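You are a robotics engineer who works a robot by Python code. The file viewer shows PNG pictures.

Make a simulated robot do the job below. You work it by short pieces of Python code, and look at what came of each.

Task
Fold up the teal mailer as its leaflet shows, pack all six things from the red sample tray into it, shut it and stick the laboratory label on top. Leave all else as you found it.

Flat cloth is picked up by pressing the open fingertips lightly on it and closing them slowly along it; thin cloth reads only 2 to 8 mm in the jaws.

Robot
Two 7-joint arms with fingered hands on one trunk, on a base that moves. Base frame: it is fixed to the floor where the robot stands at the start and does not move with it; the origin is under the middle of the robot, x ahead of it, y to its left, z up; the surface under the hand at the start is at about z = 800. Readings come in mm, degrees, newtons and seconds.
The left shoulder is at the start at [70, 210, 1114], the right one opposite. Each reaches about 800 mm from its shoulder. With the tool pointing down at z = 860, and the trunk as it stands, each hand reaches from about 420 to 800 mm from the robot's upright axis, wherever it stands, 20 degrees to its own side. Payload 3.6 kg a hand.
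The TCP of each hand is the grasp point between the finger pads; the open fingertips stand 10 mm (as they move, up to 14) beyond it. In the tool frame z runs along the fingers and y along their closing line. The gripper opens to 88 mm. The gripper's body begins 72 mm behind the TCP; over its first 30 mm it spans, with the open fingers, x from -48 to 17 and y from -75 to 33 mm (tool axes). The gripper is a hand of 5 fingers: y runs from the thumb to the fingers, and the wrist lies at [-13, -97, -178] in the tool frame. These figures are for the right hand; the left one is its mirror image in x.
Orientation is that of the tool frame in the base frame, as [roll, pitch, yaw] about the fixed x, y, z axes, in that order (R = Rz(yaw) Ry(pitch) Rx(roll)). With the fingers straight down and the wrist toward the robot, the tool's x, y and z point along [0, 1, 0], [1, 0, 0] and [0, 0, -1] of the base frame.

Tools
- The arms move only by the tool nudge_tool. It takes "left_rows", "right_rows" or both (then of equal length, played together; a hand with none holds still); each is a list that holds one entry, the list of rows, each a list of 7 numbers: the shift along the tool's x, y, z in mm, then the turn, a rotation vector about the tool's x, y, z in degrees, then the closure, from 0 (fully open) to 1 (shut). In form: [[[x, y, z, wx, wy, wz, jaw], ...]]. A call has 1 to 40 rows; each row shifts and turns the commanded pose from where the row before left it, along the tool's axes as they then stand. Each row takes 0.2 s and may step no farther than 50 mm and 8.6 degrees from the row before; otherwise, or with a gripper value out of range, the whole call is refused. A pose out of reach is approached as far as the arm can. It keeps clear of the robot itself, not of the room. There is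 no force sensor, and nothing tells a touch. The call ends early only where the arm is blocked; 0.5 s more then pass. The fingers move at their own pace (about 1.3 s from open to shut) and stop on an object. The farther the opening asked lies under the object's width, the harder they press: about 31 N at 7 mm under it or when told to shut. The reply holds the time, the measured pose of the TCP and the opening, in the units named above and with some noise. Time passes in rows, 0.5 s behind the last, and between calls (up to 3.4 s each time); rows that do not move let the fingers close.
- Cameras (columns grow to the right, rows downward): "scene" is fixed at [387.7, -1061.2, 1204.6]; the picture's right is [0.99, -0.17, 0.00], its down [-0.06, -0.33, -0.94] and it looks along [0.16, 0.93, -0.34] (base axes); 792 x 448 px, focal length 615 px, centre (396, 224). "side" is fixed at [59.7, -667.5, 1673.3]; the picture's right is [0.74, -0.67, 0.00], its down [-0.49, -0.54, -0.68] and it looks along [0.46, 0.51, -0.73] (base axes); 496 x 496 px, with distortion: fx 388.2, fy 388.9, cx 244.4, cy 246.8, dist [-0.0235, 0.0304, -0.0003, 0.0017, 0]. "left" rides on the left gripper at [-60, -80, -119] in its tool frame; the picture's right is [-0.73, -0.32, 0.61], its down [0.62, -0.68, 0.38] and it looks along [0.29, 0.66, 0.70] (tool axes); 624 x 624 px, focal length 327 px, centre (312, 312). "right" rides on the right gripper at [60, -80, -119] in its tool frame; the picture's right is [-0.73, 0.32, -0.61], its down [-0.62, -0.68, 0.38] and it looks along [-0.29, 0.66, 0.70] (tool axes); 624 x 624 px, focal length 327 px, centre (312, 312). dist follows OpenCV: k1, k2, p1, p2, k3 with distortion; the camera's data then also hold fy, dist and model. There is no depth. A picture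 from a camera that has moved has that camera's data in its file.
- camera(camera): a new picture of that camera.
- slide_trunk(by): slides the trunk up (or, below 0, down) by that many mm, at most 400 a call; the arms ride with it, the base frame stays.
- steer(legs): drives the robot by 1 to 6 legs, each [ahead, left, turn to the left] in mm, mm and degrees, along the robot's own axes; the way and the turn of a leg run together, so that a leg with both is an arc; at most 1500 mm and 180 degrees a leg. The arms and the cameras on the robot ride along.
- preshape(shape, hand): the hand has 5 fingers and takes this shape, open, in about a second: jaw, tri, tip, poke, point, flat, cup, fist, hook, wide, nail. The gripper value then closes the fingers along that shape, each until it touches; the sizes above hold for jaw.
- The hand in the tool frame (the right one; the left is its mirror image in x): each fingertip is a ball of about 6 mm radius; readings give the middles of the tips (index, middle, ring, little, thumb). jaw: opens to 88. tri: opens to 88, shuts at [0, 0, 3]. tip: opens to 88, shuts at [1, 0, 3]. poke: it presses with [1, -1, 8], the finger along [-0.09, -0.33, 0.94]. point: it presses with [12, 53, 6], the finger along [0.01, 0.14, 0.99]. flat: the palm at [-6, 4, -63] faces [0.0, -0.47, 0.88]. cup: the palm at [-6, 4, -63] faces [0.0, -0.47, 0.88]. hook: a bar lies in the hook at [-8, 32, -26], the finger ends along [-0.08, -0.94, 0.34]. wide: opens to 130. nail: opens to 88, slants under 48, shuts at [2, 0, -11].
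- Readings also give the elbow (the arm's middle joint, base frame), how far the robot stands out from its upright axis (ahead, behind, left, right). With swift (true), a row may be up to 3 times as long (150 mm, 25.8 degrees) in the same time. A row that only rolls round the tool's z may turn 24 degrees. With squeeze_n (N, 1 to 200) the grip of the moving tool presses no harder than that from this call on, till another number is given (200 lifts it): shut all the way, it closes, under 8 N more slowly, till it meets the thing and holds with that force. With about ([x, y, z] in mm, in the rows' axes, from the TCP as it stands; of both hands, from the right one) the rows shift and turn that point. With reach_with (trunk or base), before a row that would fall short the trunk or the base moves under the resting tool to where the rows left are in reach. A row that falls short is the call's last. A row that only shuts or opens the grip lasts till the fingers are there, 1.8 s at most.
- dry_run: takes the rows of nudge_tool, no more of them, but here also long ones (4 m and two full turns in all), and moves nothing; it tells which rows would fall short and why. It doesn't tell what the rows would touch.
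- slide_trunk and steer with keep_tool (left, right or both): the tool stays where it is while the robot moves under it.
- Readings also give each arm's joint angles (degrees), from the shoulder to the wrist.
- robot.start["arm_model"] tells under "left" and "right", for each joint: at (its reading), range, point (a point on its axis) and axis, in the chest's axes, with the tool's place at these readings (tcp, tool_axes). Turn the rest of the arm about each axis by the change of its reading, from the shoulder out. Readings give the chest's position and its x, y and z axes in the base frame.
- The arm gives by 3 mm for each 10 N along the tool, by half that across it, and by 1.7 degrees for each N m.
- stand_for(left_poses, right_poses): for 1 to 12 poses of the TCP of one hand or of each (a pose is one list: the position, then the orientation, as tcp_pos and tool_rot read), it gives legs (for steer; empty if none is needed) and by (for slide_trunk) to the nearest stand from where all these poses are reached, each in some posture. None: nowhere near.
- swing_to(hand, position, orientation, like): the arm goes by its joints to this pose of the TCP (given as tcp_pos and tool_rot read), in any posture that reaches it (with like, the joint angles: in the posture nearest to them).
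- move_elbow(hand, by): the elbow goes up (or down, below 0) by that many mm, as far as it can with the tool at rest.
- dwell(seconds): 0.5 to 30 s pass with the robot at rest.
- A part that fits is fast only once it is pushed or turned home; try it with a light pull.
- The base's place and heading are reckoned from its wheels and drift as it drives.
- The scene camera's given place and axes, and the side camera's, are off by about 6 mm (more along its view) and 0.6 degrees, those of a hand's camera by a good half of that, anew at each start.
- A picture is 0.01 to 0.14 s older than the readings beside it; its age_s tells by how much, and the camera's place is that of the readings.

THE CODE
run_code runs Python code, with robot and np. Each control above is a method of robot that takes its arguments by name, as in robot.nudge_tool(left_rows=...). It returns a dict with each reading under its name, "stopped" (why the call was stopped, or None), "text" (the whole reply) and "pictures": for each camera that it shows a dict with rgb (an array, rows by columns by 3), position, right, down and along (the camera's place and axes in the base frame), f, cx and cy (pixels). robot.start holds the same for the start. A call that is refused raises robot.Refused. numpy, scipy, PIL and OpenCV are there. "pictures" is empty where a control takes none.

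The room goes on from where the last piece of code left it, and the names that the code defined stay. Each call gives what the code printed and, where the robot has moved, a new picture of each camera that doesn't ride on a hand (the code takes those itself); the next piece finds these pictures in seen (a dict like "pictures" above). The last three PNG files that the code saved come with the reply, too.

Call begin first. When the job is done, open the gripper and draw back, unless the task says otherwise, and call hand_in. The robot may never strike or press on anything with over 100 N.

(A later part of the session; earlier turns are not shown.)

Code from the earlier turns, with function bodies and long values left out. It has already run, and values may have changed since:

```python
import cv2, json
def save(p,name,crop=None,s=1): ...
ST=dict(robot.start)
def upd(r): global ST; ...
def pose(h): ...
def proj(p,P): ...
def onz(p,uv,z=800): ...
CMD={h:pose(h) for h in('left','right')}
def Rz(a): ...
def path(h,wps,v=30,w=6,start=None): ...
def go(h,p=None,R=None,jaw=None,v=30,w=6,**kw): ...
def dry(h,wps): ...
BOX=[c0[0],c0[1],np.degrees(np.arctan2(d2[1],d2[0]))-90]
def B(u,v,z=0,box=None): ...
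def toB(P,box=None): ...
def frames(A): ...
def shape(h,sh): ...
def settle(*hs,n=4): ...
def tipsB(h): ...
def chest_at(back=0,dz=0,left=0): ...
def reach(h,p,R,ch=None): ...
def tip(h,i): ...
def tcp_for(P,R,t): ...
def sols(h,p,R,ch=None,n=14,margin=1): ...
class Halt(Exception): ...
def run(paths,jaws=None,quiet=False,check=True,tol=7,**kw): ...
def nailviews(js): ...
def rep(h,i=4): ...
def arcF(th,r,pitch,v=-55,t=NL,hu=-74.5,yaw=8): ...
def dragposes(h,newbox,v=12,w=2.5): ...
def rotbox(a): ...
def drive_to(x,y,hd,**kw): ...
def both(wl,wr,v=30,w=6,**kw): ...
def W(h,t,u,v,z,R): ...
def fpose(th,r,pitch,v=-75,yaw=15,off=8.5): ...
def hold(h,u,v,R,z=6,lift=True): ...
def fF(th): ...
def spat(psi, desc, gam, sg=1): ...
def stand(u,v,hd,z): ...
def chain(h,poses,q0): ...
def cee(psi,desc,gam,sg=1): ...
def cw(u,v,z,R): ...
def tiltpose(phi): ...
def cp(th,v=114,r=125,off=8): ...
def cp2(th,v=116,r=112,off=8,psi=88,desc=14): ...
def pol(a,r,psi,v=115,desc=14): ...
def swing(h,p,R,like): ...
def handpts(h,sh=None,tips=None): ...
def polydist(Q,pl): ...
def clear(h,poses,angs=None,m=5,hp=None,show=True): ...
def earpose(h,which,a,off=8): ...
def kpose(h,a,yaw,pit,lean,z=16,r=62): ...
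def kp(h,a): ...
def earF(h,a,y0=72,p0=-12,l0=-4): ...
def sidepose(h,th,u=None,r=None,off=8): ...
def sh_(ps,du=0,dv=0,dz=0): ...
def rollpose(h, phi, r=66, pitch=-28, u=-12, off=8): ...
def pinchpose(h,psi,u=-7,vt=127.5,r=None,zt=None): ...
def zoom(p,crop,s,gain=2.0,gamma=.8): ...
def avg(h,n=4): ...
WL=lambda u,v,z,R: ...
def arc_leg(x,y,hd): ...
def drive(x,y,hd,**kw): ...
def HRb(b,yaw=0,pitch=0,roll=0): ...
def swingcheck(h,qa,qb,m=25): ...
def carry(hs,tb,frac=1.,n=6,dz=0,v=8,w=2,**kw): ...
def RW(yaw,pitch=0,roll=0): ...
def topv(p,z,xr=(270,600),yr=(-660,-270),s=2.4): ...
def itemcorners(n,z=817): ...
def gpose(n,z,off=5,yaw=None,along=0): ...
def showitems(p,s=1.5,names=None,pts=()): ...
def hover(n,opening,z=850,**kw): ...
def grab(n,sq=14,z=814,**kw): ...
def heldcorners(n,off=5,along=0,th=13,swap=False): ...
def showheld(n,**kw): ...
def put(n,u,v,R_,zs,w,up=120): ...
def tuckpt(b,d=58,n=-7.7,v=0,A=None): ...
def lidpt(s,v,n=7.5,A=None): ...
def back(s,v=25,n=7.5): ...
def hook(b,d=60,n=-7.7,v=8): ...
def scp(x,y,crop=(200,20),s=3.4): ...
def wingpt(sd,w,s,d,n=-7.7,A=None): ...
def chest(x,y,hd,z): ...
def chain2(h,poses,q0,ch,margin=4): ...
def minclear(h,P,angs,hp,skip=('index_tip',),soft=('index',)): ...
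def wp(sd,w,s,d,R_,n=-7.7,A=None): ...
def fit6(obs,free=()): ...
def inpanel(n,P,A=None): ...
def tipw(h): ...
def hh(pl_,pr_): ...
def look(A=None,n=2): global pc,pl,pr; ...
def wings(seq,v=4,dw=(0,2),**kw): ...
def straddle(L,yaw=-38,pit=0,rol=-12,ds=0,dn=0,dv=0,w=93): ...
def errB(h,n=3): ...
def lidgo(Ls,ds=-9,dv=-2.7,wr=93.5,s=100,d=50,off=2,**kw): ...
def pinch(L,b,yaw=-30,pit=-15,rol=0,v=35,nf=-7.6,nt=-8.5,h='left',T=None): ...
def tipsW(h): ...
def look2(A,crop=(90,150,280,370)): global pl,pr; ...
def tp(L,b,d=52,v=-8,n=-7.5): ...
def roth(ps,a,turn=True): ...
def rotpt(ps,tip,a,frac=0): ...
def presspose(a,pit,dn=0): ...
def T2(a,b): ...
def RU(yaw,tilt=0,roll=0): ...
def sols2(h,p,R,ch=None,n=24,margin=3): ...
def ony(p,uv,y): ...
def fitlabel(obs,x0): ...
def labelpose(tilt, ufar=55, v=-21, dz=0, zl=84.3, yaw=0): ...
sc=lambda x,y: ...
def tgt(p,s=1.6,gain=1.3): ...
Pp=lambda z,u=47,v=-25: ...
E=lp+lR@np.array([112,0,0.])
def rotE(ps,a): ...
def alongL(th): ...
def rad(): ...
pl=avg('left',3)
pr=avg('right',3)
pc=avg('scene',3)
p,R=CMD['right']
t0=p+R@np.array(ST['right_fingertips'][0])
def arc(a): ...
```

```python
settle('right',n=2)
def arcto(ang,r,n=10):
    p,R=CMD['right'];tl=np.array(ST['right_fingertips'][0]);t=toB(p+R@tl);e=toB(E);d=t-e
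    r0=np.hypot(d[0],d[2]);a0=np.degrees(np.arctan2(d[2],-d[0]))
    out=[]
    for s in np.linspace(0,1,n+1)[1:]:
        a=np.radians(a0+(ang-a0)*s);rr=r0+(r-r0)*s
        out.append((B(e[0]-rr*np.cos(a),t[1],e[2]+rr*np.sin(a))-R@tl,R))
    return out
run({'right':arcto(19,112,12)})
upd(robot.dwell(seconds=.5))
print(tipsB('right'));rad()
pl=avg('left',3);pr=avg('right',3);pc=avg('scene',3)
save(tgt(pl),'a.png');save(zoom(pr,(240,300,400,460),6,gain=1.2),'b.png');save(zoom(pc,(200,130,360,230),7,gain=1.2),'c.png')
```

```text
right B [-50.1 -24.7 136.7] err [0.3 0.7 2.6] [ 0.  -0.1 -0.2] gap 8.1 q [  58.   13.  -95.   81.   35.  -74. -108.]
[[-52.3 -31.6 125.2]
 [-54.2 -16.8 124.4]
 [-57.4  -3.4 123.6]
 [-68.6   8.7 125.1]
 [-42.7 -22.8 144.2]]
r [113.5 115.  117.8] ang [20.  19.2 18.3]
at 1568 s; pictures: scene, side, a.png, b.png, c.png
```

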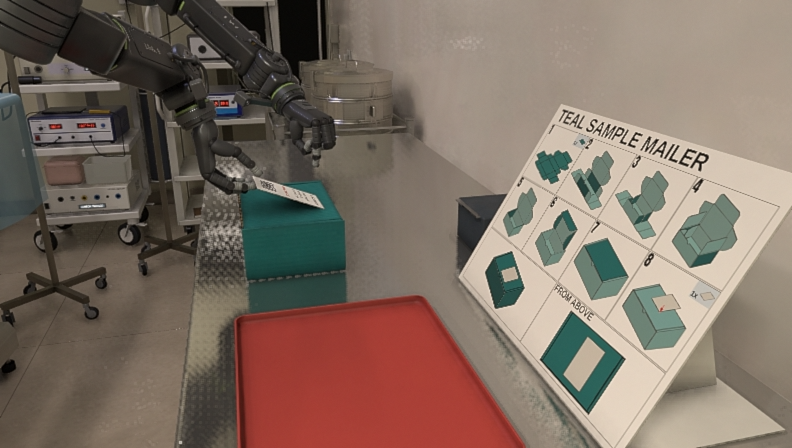

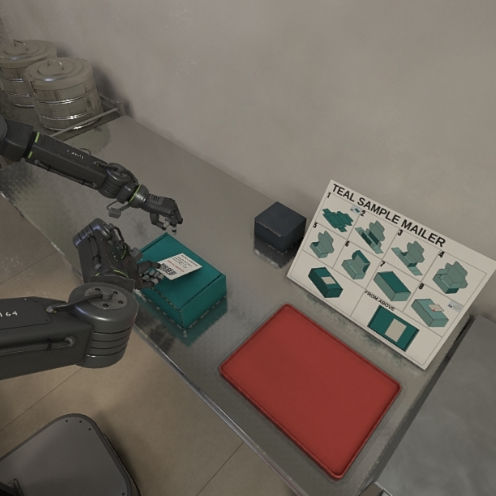

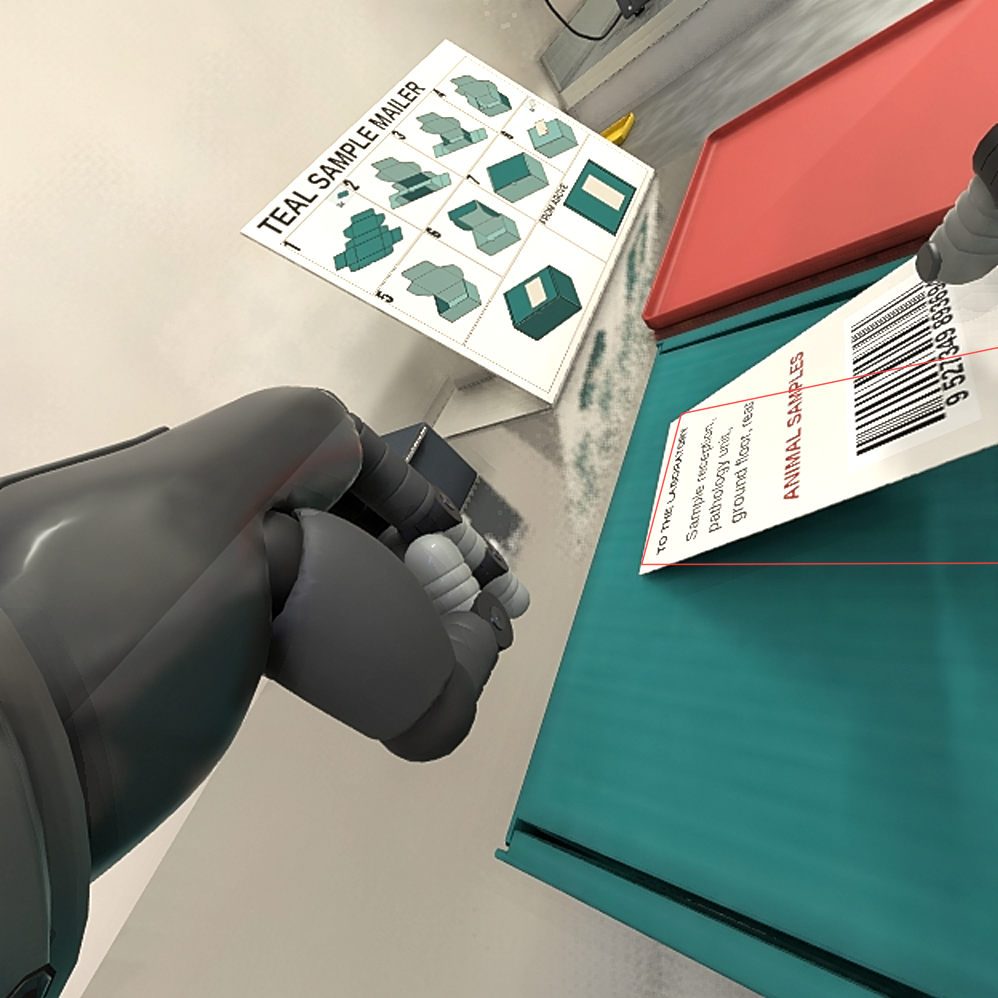

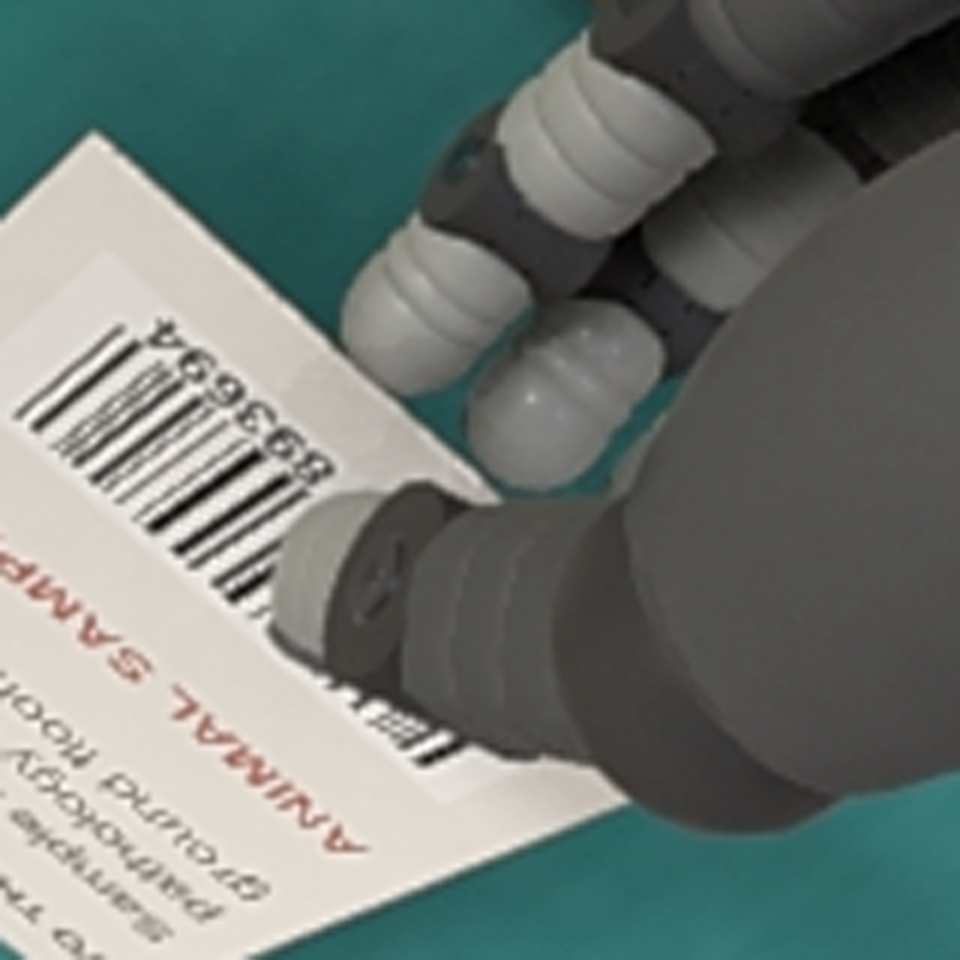

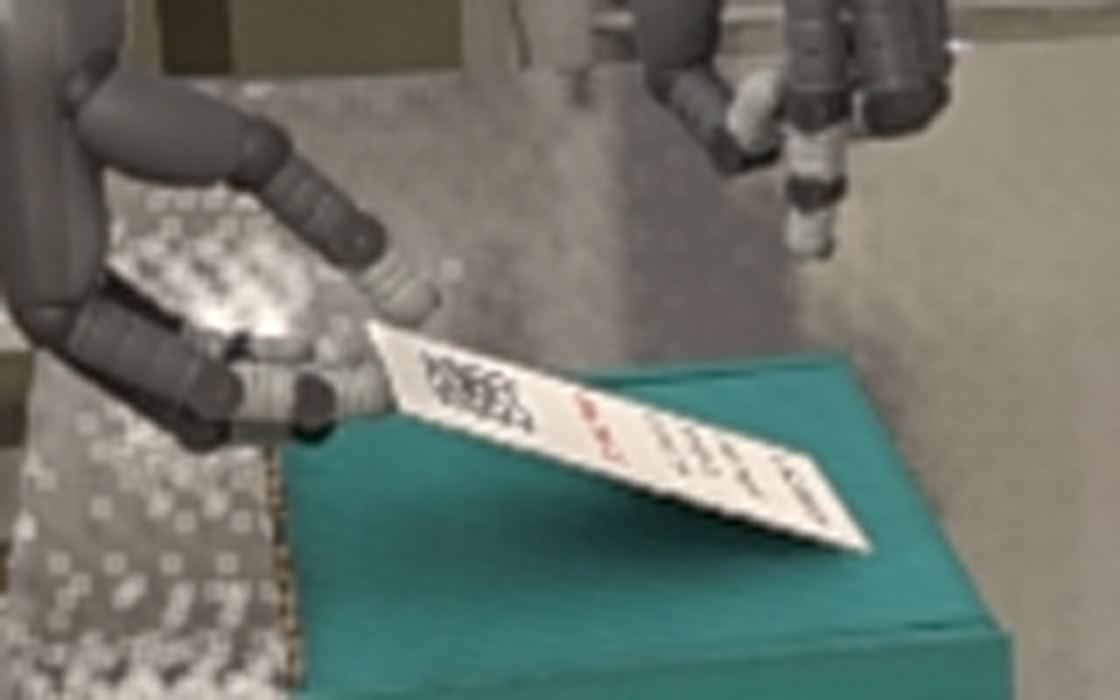

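```python
settle('right',n=2);rad()
ps=arcto(8,112.7,16);clear('right',ps,m=6)
run({'right':ps})
upd(robot.dwell(seconds=.5))
print(tipsB('right'));rad()
pl=avg('left',3);pr=avg('right',3);pc=avg('scene',3)
save(tgt(pl),'a.png');save(tgt(pr),'b.png');save(zoom(pc,(200,130,360,230),7,gain=1.2),'c.png')
```

```text
r [113.6 115.2 118. ] ang [20.1 19.3 18.4]
right 16 poses; ring/F:5.1@15, middle/F:5.5@15
right B [-54.4 -25.  114.3] err [ 1.7 -0.   1. ] [-0.1 -0.  -0.1] gap 8.1 q [  56.   12.  -96.   78.   33.  -71. -108.]
[[-55.6 -31.9 103. ]
 [-57.6 -17.1 102.2]
 [-60.8  -3.7 101.4]
 [-72.1   8.4 102.9]
 [-46.1 -23.1 122. ]]
r [111.2 113.1 116.2] ang [8.6 8.  7.4]
at 1573 s; pictures: scene, side, a.png, b.png, c.png
```

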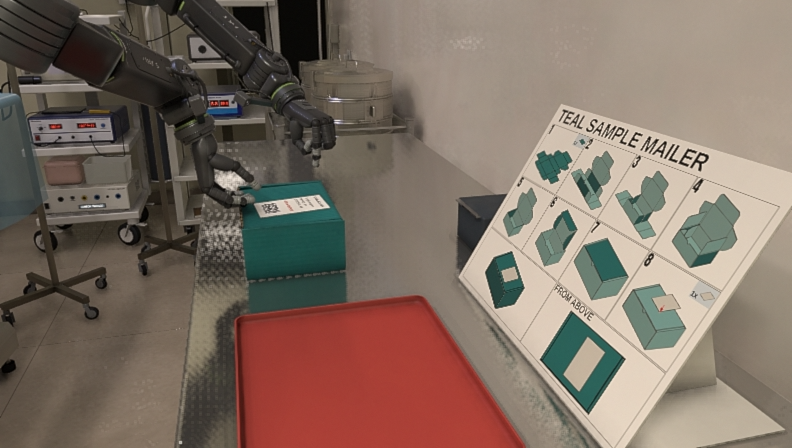

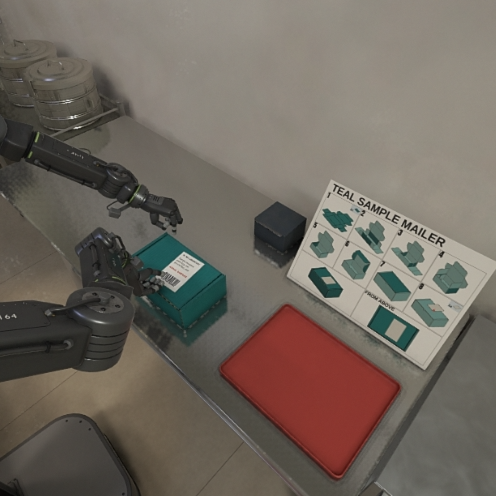

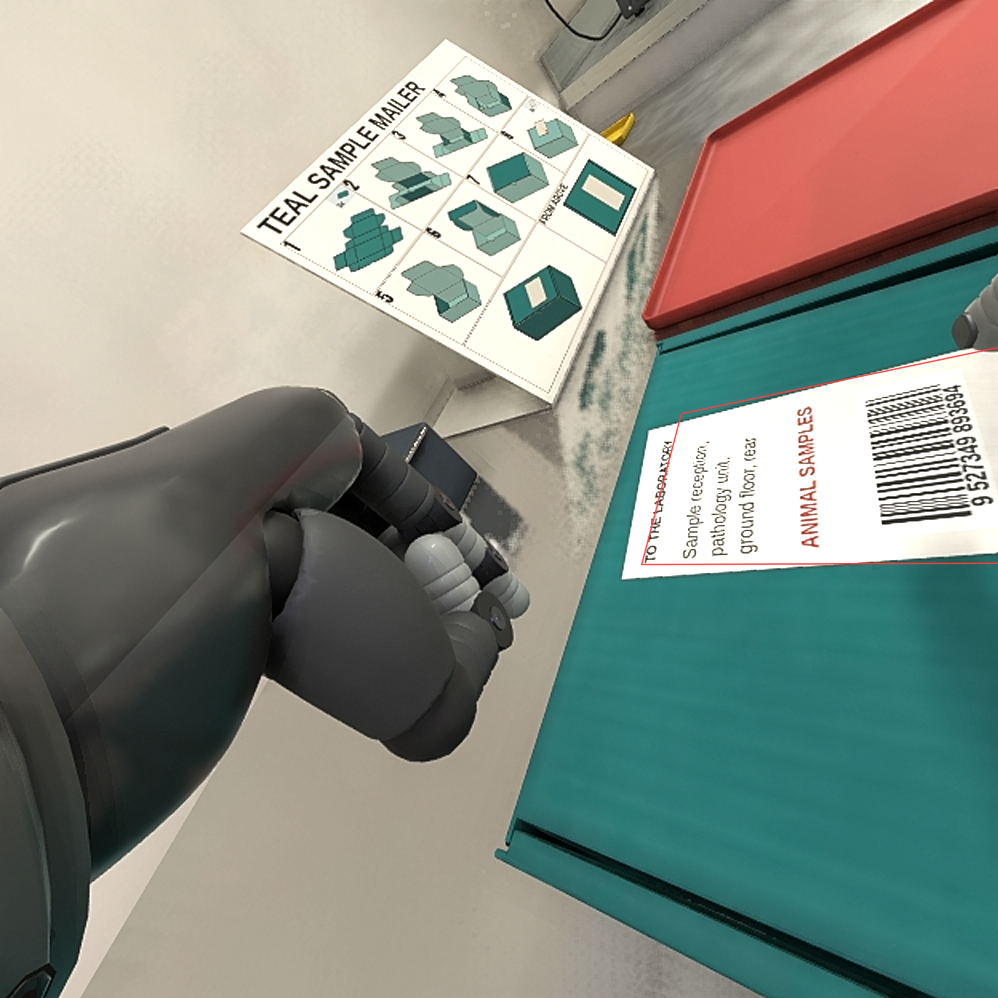

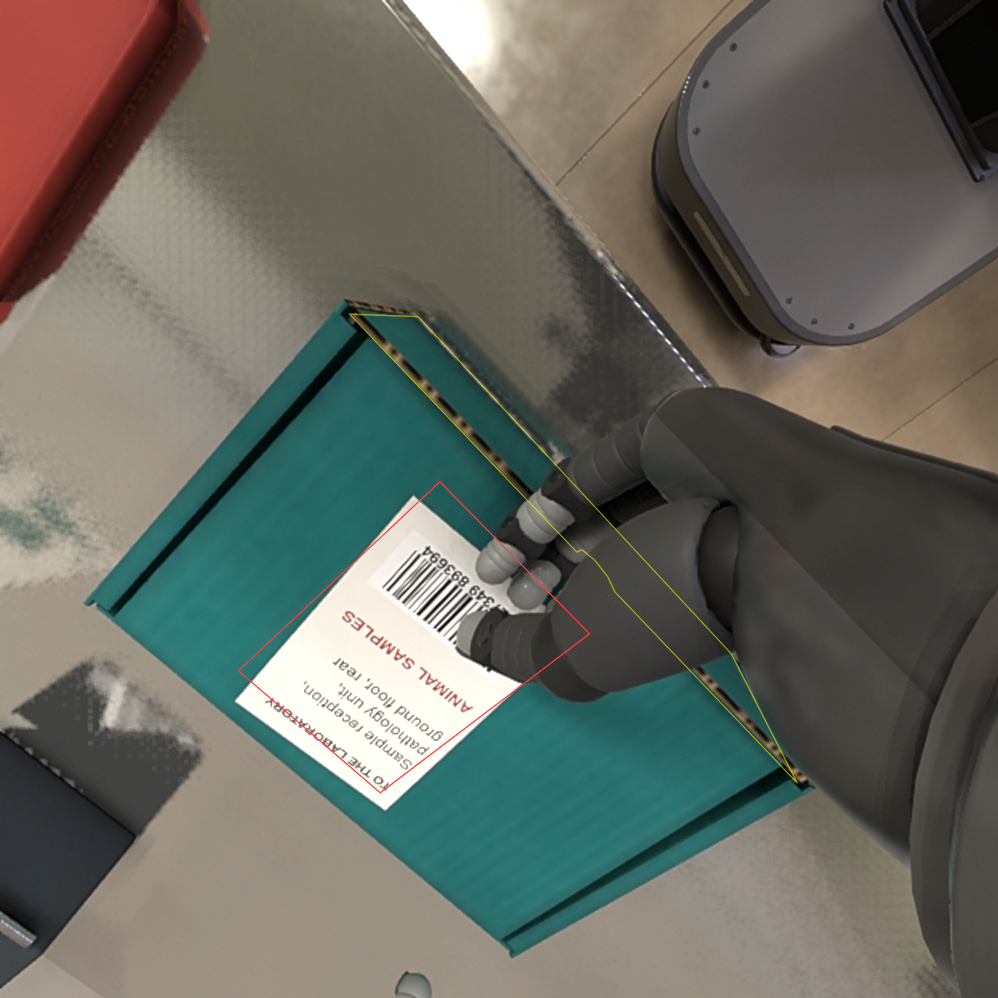

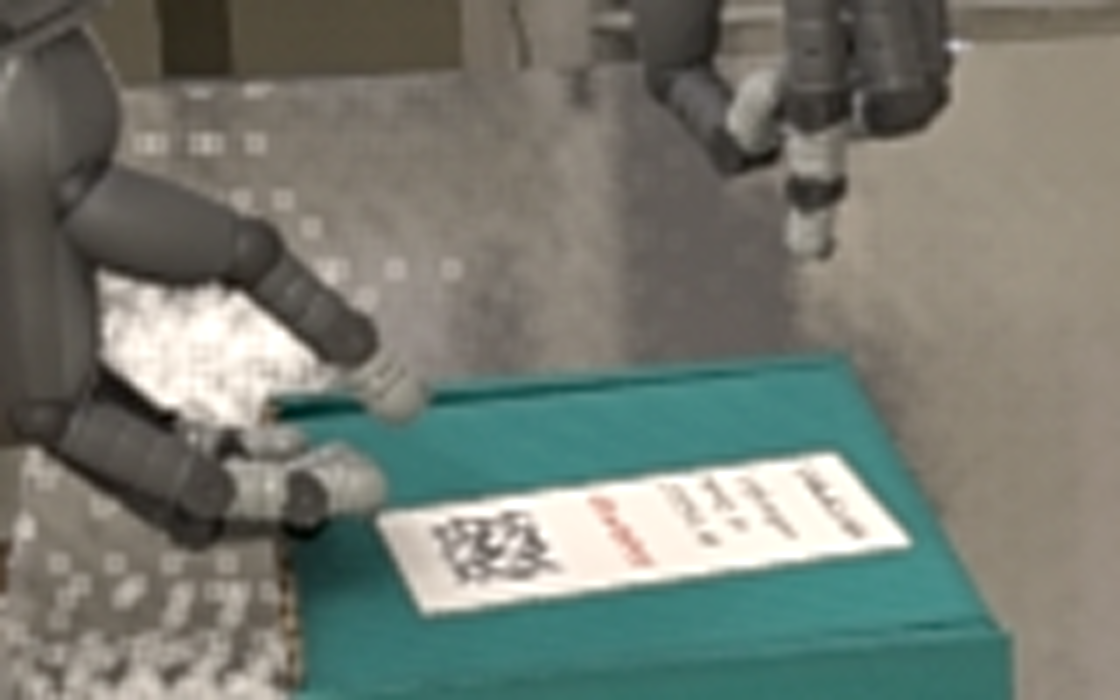

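```python
settle('right',n=2)
p,R=CMD['right']
go('right',p+np.array([-25,0,35]),R,v=8)
upd(robot.dwell(seconds=.5))
pl=avg('left',3);pr=avg('right',4);pc=avg('scene',3)
save(tgt(pl),'a.png');save(tgt(pr),'b.png')
```

```text
right B [-79.9 -23.  148.3] err [-0.5 -0.3 -0.9] [ 0.  -0.   0.1] gap 8.1 q [  64.   14. -104.   89.   38.  -74.  -99.]
at 1576 s; pictures: scene, side, a.png, b.png
```

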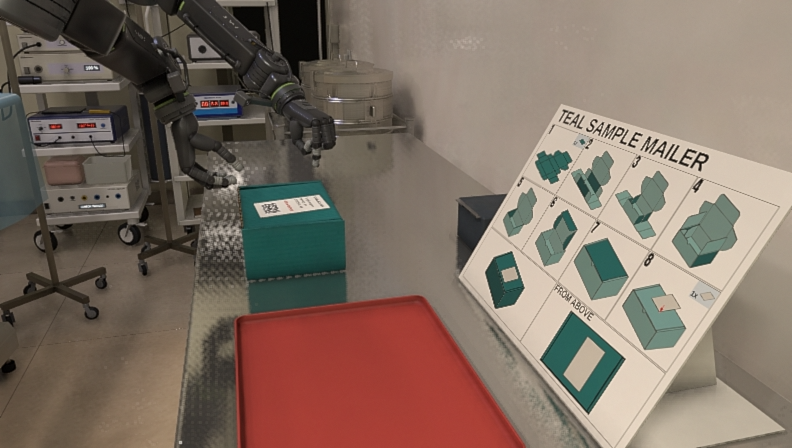

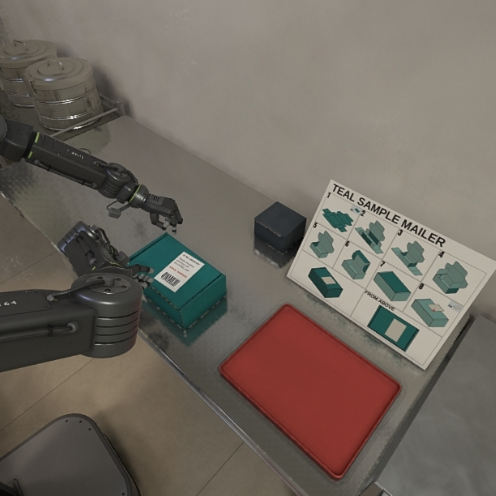

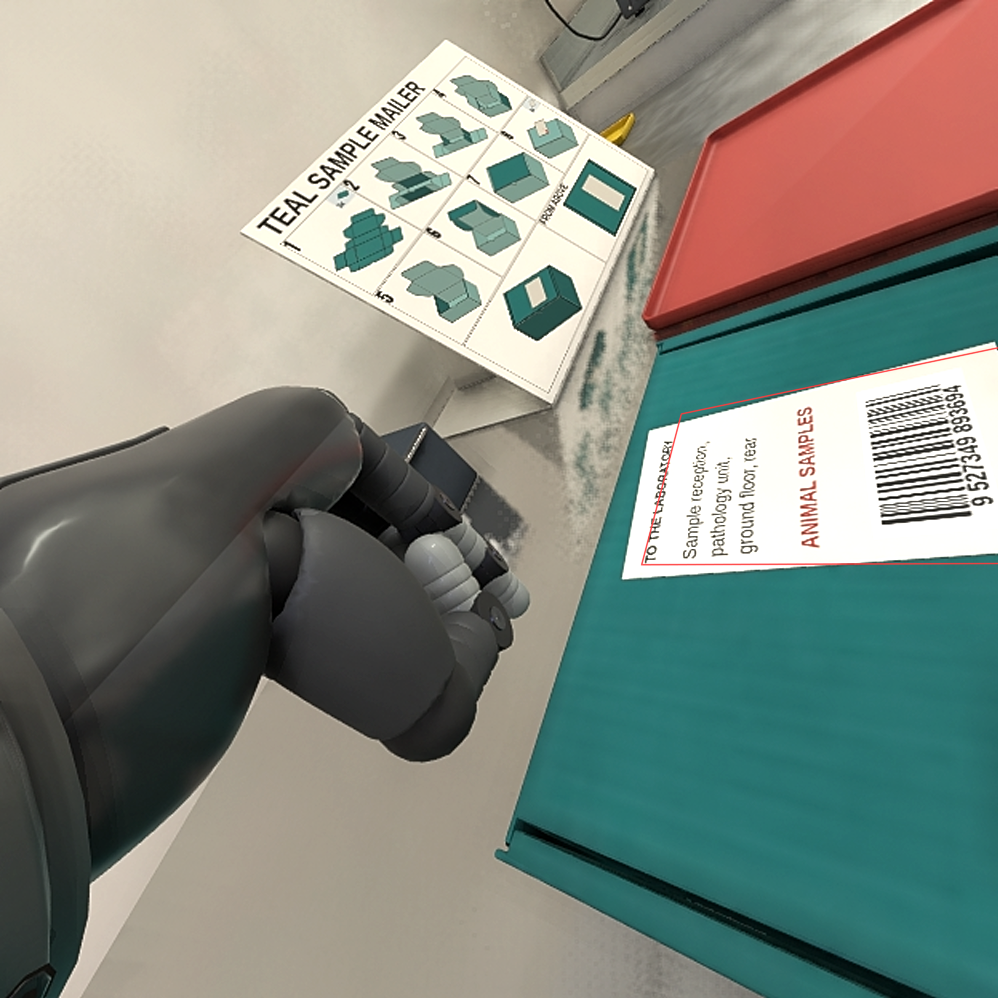

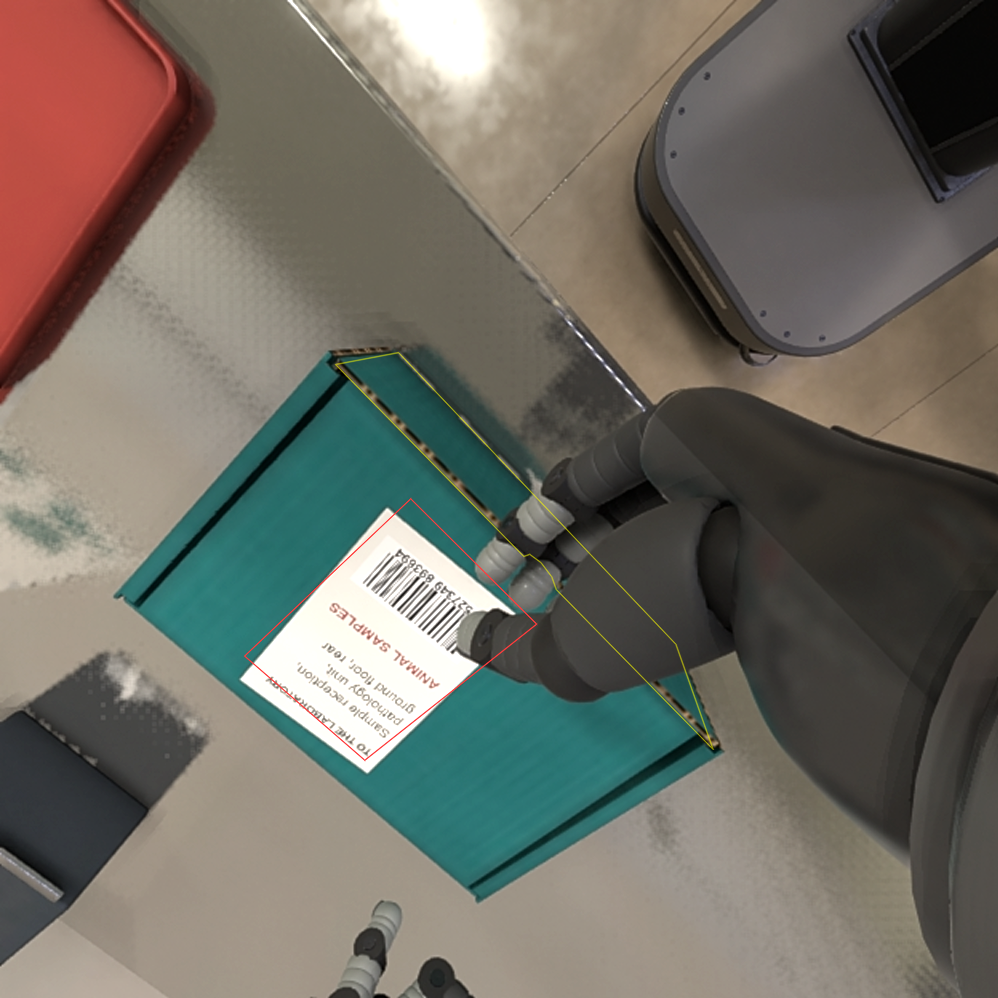

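```python
def lidz(u): return 86-(77-u)*.026
def onlid(p,uv):
    z=885
    for i in range(3):
        b=toB(onz(p,uv,z));z=800+lidz(b[0])
    return b
for n,uv in dict(FL=(368,773),FR=(241,681),NR=(388,508)).items(): print('R',n,onlid(pr,np.array(uv)/1.6))
for n,uv in dict(FL=(622,579),FR=(649,430),NR=(996,342)).items(): print('L',n,onlid(pl,np.array(uv)/1.6))
def topB(p,s=4,ur=(-100,100),vr=(-140,140)):
    us=np.arange(ur[1],ur[0],-1/s);vs=np.arange(vr[1],vr[0],-1/s)
    U,V=np.meshgrid(us,vs,indexing='ij');Rb=Rz(BOX[2])
    P=np.stack([U,V,lidz(U)],-1).reshape(-1,3)@Rb.T+np.array([BOX[0],BOX[1],800])
    uv=proj(p,P).reshape(U.shape+(2,)).astype(np.float32)-.5
    im=cv2.remap(p['rgb'],uv[...,0],uv[...,1],cv2.INTER_CUBIC)
    q=lambda u,v:(int((vr[1]-v)*s),int((ur[1]-u)*s))
    cv2.rectangle(im,q(55,17),q(-57,-59),(255,60,60),1)
    return im
save(topB(pr),'a.png');save(topB(pl),'b.png')
# leaflet panel rectified from scene
src=np.float32([[566,308],[626,361],[589,415],[540,360]])
save(zoom(pc,(470,230,700,430),5,gain=1.2),'c.png')
```

```text
R FL [59.4 23.2 85.5]
R FR [ 67.  -51.7  85.7]
R NR [-47.1 -62.7  82.8]
L FL [61.4 23.  85.6]
L FR [ 68.8 -52.9  85.8]
L NR [-44.4 -61.8  82.8]
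at 1576 s; pictures: a.png, b.png, c.png
```

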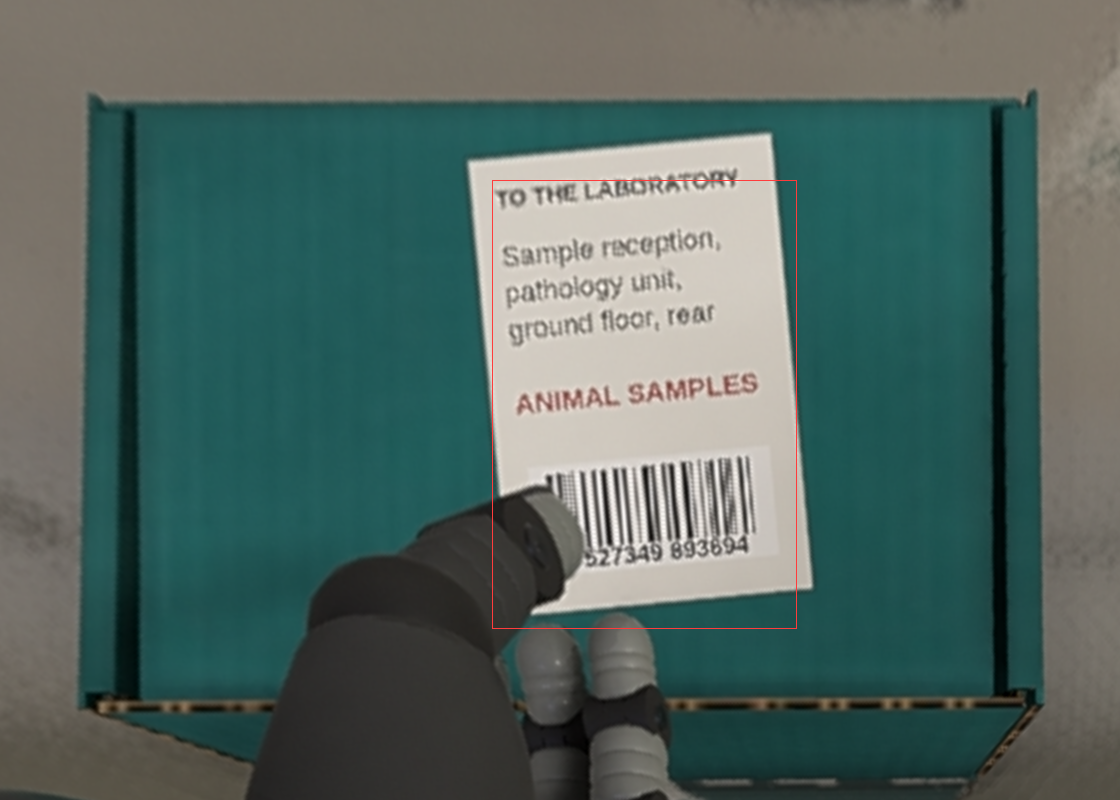

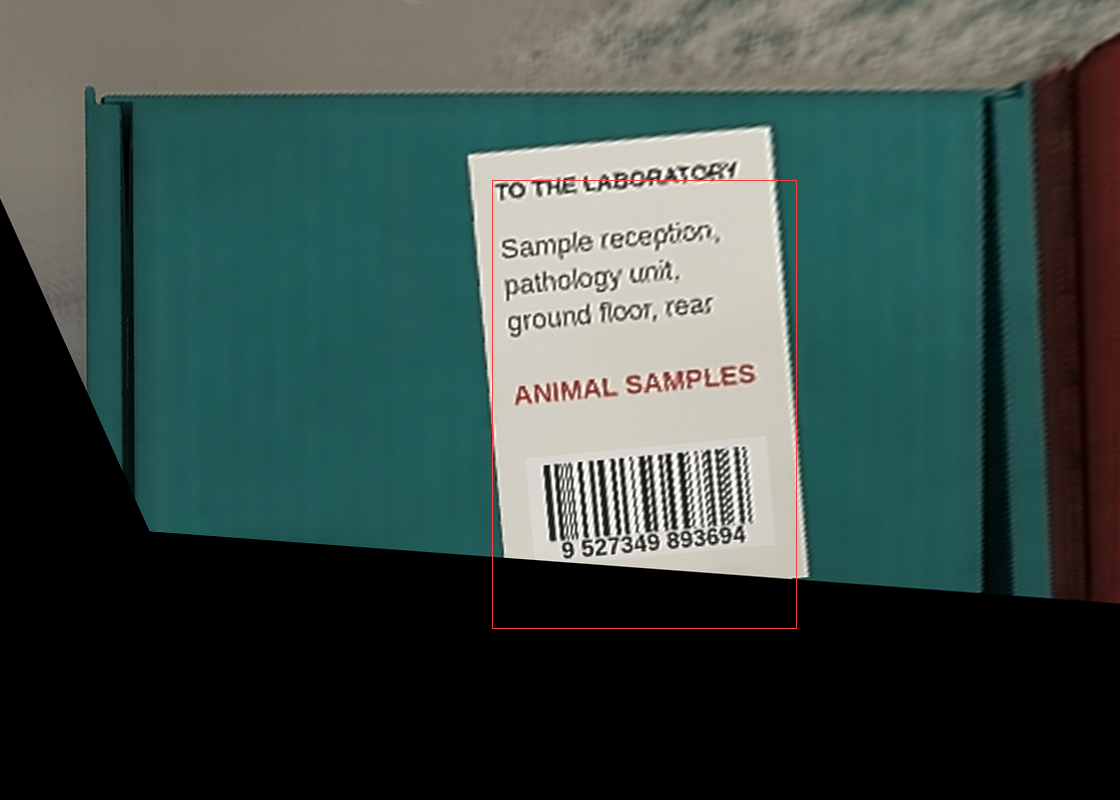

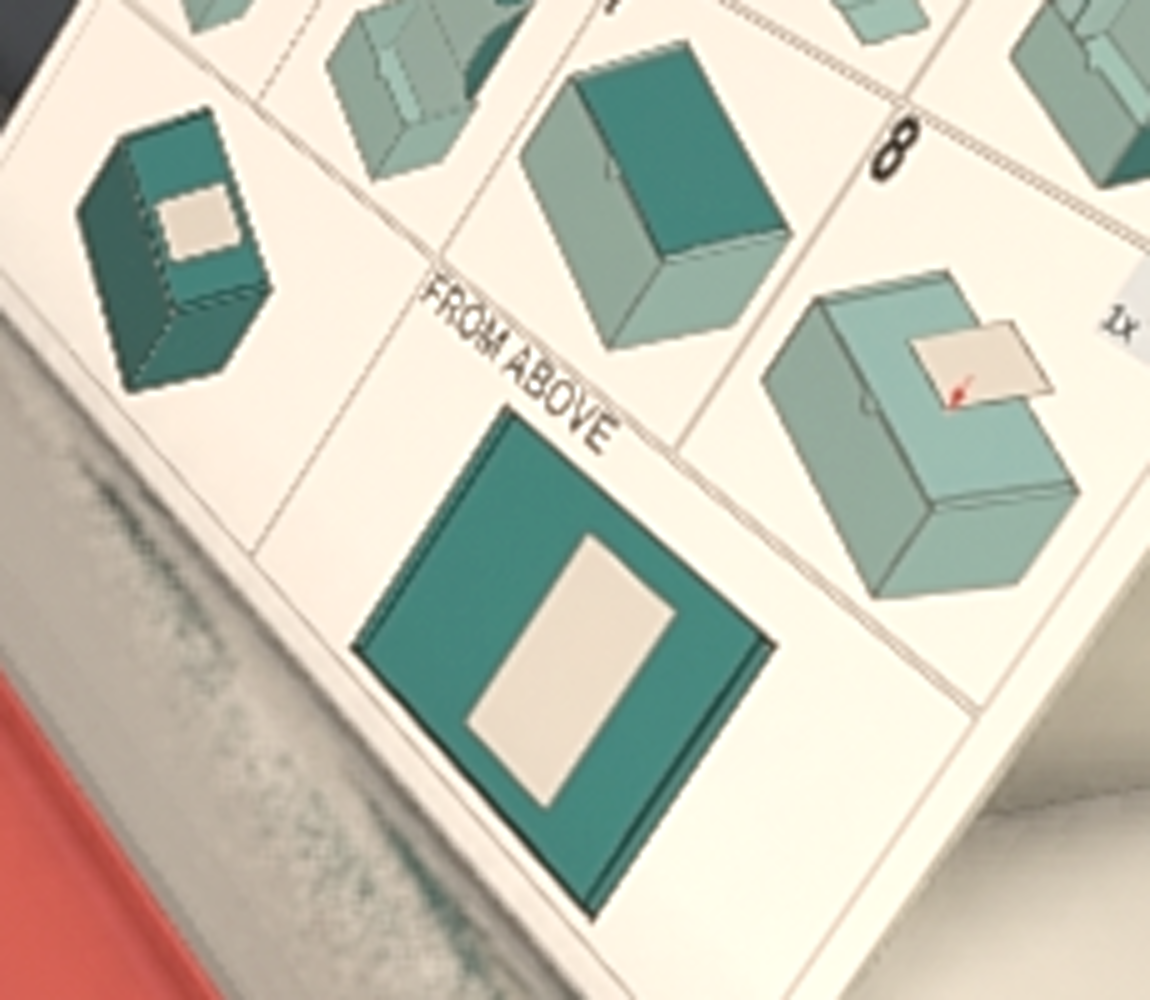

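```python
settle('left',n=2)
tg=Pp(104,62,-49)
print(hh(tg,CMD['right']), hh(Pp(92,50,-56),CMD['right']))
clear('left',[tg,Pp(92,62,-49),Pp(92,50,-56)],m=10)
dry('left',[Pp(125,62,-49),tg,Pp(92,50,-56)])
```

```text
(23, 'cam', 'thumb') (5, 'cam', 'thumb')
left 3 poses; index_tip/Lid:0.1@1, index/Lid:4.4@1, index_tip/K:9.0@1, index/K:9.7@1
left hand would fall short: row 3, 4 (row 3: the arm is stretched; short by 16.0 mm and 0.0 degrees; the last pose is in reach with the trunk moved by -150.0 mm; with reach_with the robot looks for a place from which the rows are in reach)
left fingertips at the last pose, as now bent (base frame): [[422.0, -99.0, 893.0], [423.0, -80.0, 931.0], [429.0, -67.0, 936.0], [435.0, -56.0, 940.0], [414.0, -90.0, 928.0]]
at 1577 s; pictures: scene, side
```

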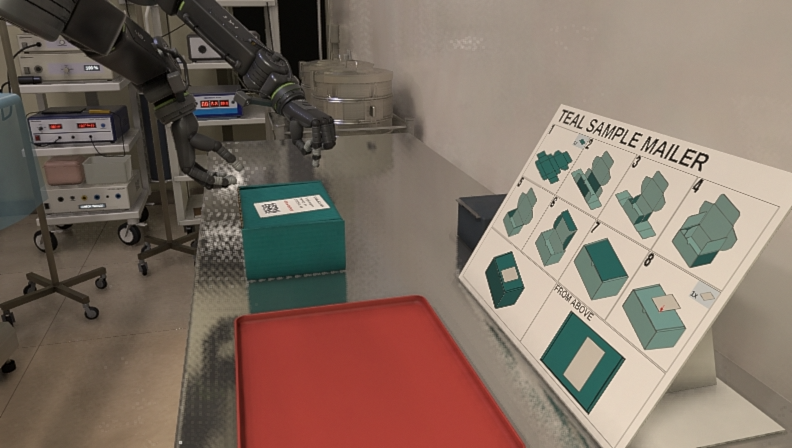

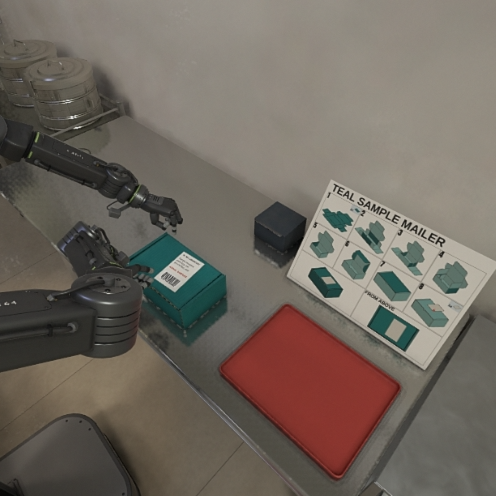

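```python
print(robot.start['right_joint angles'],robot.start['left_joint angles'],ST['left_joint angles'])
p,R=CMD['right']
dry('right',[(p+np.array([0,-40,60]),R),(p+np.array([0,-110,110]),R)])
print({k:v for k,v in ST.items() if 'chest' in k or 'base' in k or 'elbow' in k})
```

```text
[79.8, 64.3, -66.1, 115.7, 64.2, -80.9, 49.2] [111.4, 37.1, -92.7, 102.3, 75.1, -81.0, 66.6] [72.6, 18.2, -122.8, 47.3, 12.3, 16.3, 84.8]
every row is in reach
right fingertips at the last pose, as now bent (base frame): [[287.0, -192.0, 1048.0], [285.0, -179.0, 1046.0], [280.0, -165.0, 1046.0], [268.0, -153.0, 1048.0], [296.0, -183.0, 1067.0]]
{'left_elbow': [124.5, 223.0, 1260.4], 'right_elbow': [114.7, -319.7, 1223.8], 'chest position': [-220.8, -58.9, 1366.5], 'chest axes': [[1.0, -0.002, -0.0035], [0.002, 1.0, -0.0004], [0.0035, 0.0004, 1.0]]}
at 1577 s; pictures: scene, side
```

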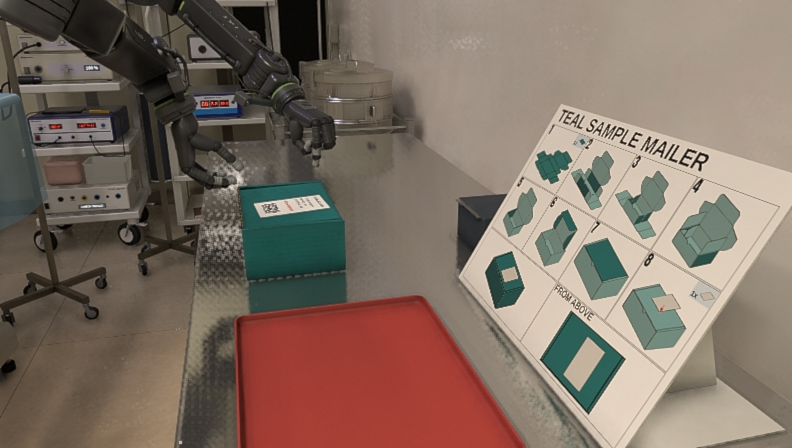

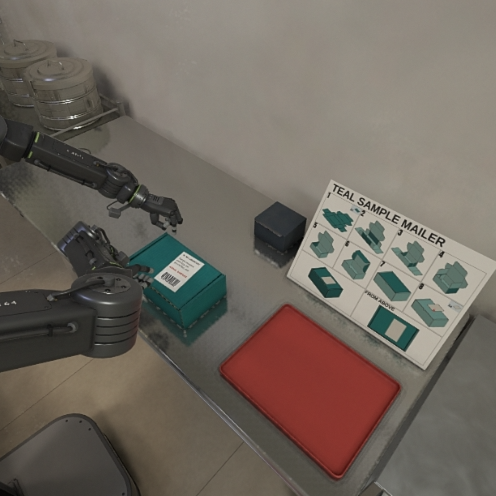

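```python
p,R=CMD['right']
run({'right':path('right',[(p+np.array([0,-40,60]),R),(p+np.array([20,-130,140]),R)],20,6)},{'right':0.},squeeze_n=200)
pL,RL=CMD['left']
go('left',pL+np.array([0,0,120]),RL,v=25)
r=upd(robot.slide_trunk(by=-100));print(r['stopped'])
settle('left','right',n=2)
print(toB(pose('left')[0]),toB(pose('right')[0]),ST['chest position'])
dry('left',[Pp(125,62,-49),Pp(104,62,-49),Pp(92,50,-56)])
pr=avg('right',3);save(tgt(pr),'b.png')
```

```text
right B [ -72.  -153.4  289.6] err [-1.6  0.4  0.4] [-0.   0.1  0. ] gap 79.5 q [  93.   38. -114.  114.   57.  -70. -103.]
left B [ 62.4  57.6 257.4] err [ 0.4 -2.8  1.2] [-0.  -0.3  0. ] gap 0.3 q [  95.   24. -134.   71.   14.   10.   96.]
None
[ 62.1  58.4 157.4] [ -69.9 -151.9  188.7] [-221.3, -60.3, 1263.8]
every row is in reach
left fingertips at the last pose, as now bent (base frame): [[422.0, -98.0, 892.0], [422.0, -79.0, 929.0], [429.0, -66.0, 934.0], [434.0, -55.0, 939.0], [413.0, -88.0, 927.0]]
at 1585 s; pictures: scene, side, b.png
```

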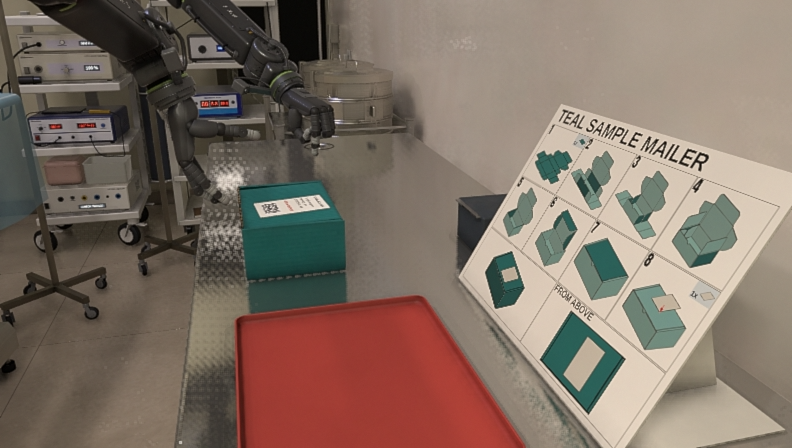

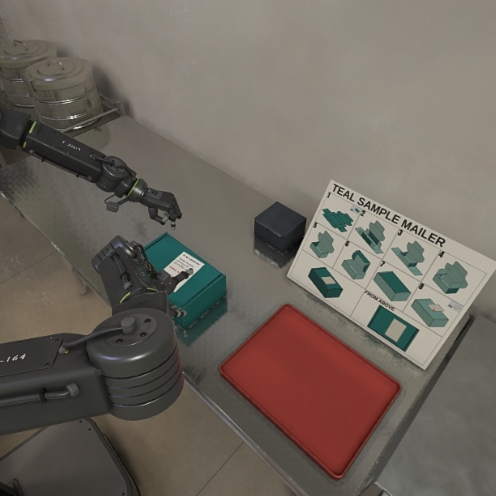

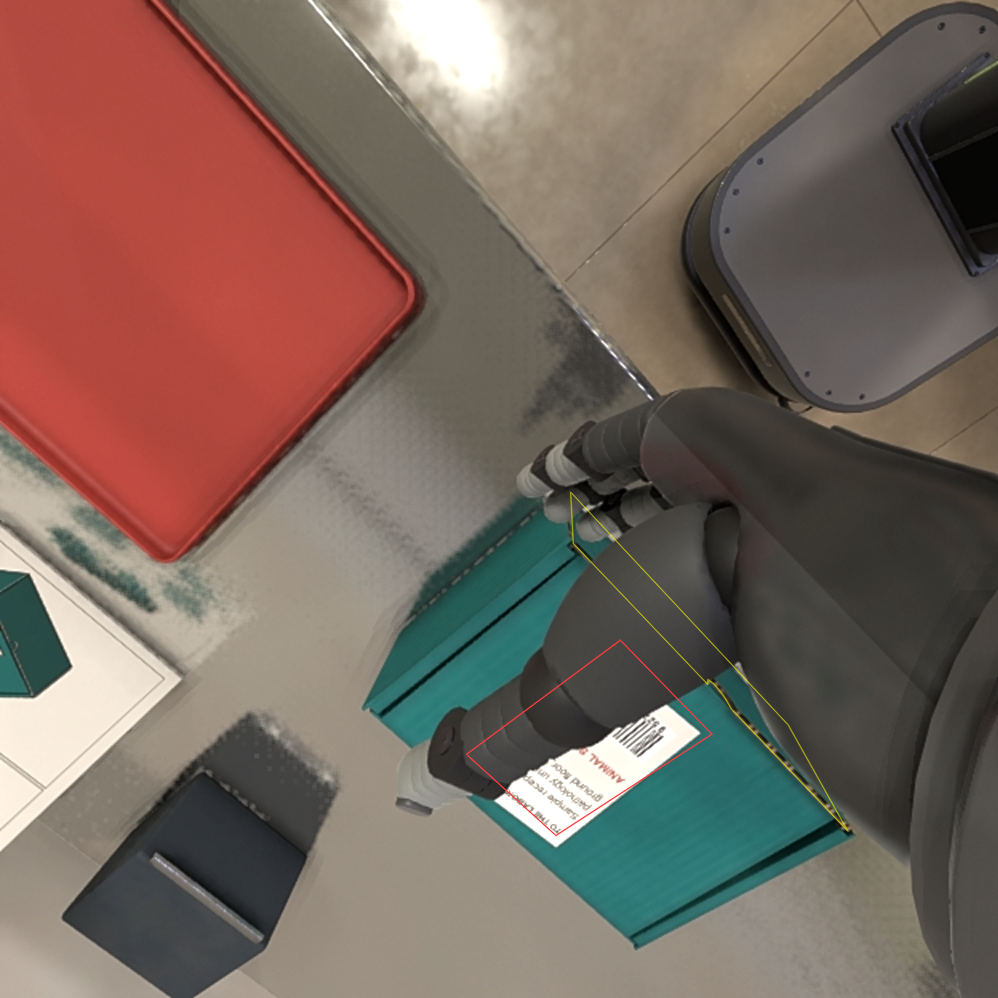

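```python
go('right',CMD['right'][0]+np.array([0,-10,0]),jaw=.89,v=2)
print(hh(Pp(125,62,-49),CMD['right']),hh(Pp(92,50,-56),CMD['right']),hh(Pp(90,-50,-56),CMD['right']))
run({'left':path('left',[Pp(135,62,-49),Pp(102,62,-49)],12,4)})
upd(robot.dwell(seconds=.5))
print(tipsB('left')[0])
pl=avg('left',3);pr=avg('right',3);pc=avg('scene',3)
save(tgt(pl),'a.png');save(tgt(pr),'b.png');save(zoom(pc,(220,150,360,230),8,gain=1.2),'c.png')
```

```text
right B [ -74.8 -163.1  189.4] err [-3.9 -1.5  0.6] [ 0. -0. -0.] gap 13.4 q [  94.   39. -115.  114.   57.  -69. -104.]
(123, 'cam', 'palm') (106, 'cam', 'little_tip') (64, 'index', 'little_tip')
left B [ 65.6 -47.4 103.7] err [ 2.4 -0.7 -0.3] [-0.1  0.  -0.1] gap 0.3 q [  84.    6. -133.   51.   17.    9.   99.]
[ 64.7 -49.3 102. ]
at 1593 s; pictures: scene, side, a.png, b.png, c.png
```

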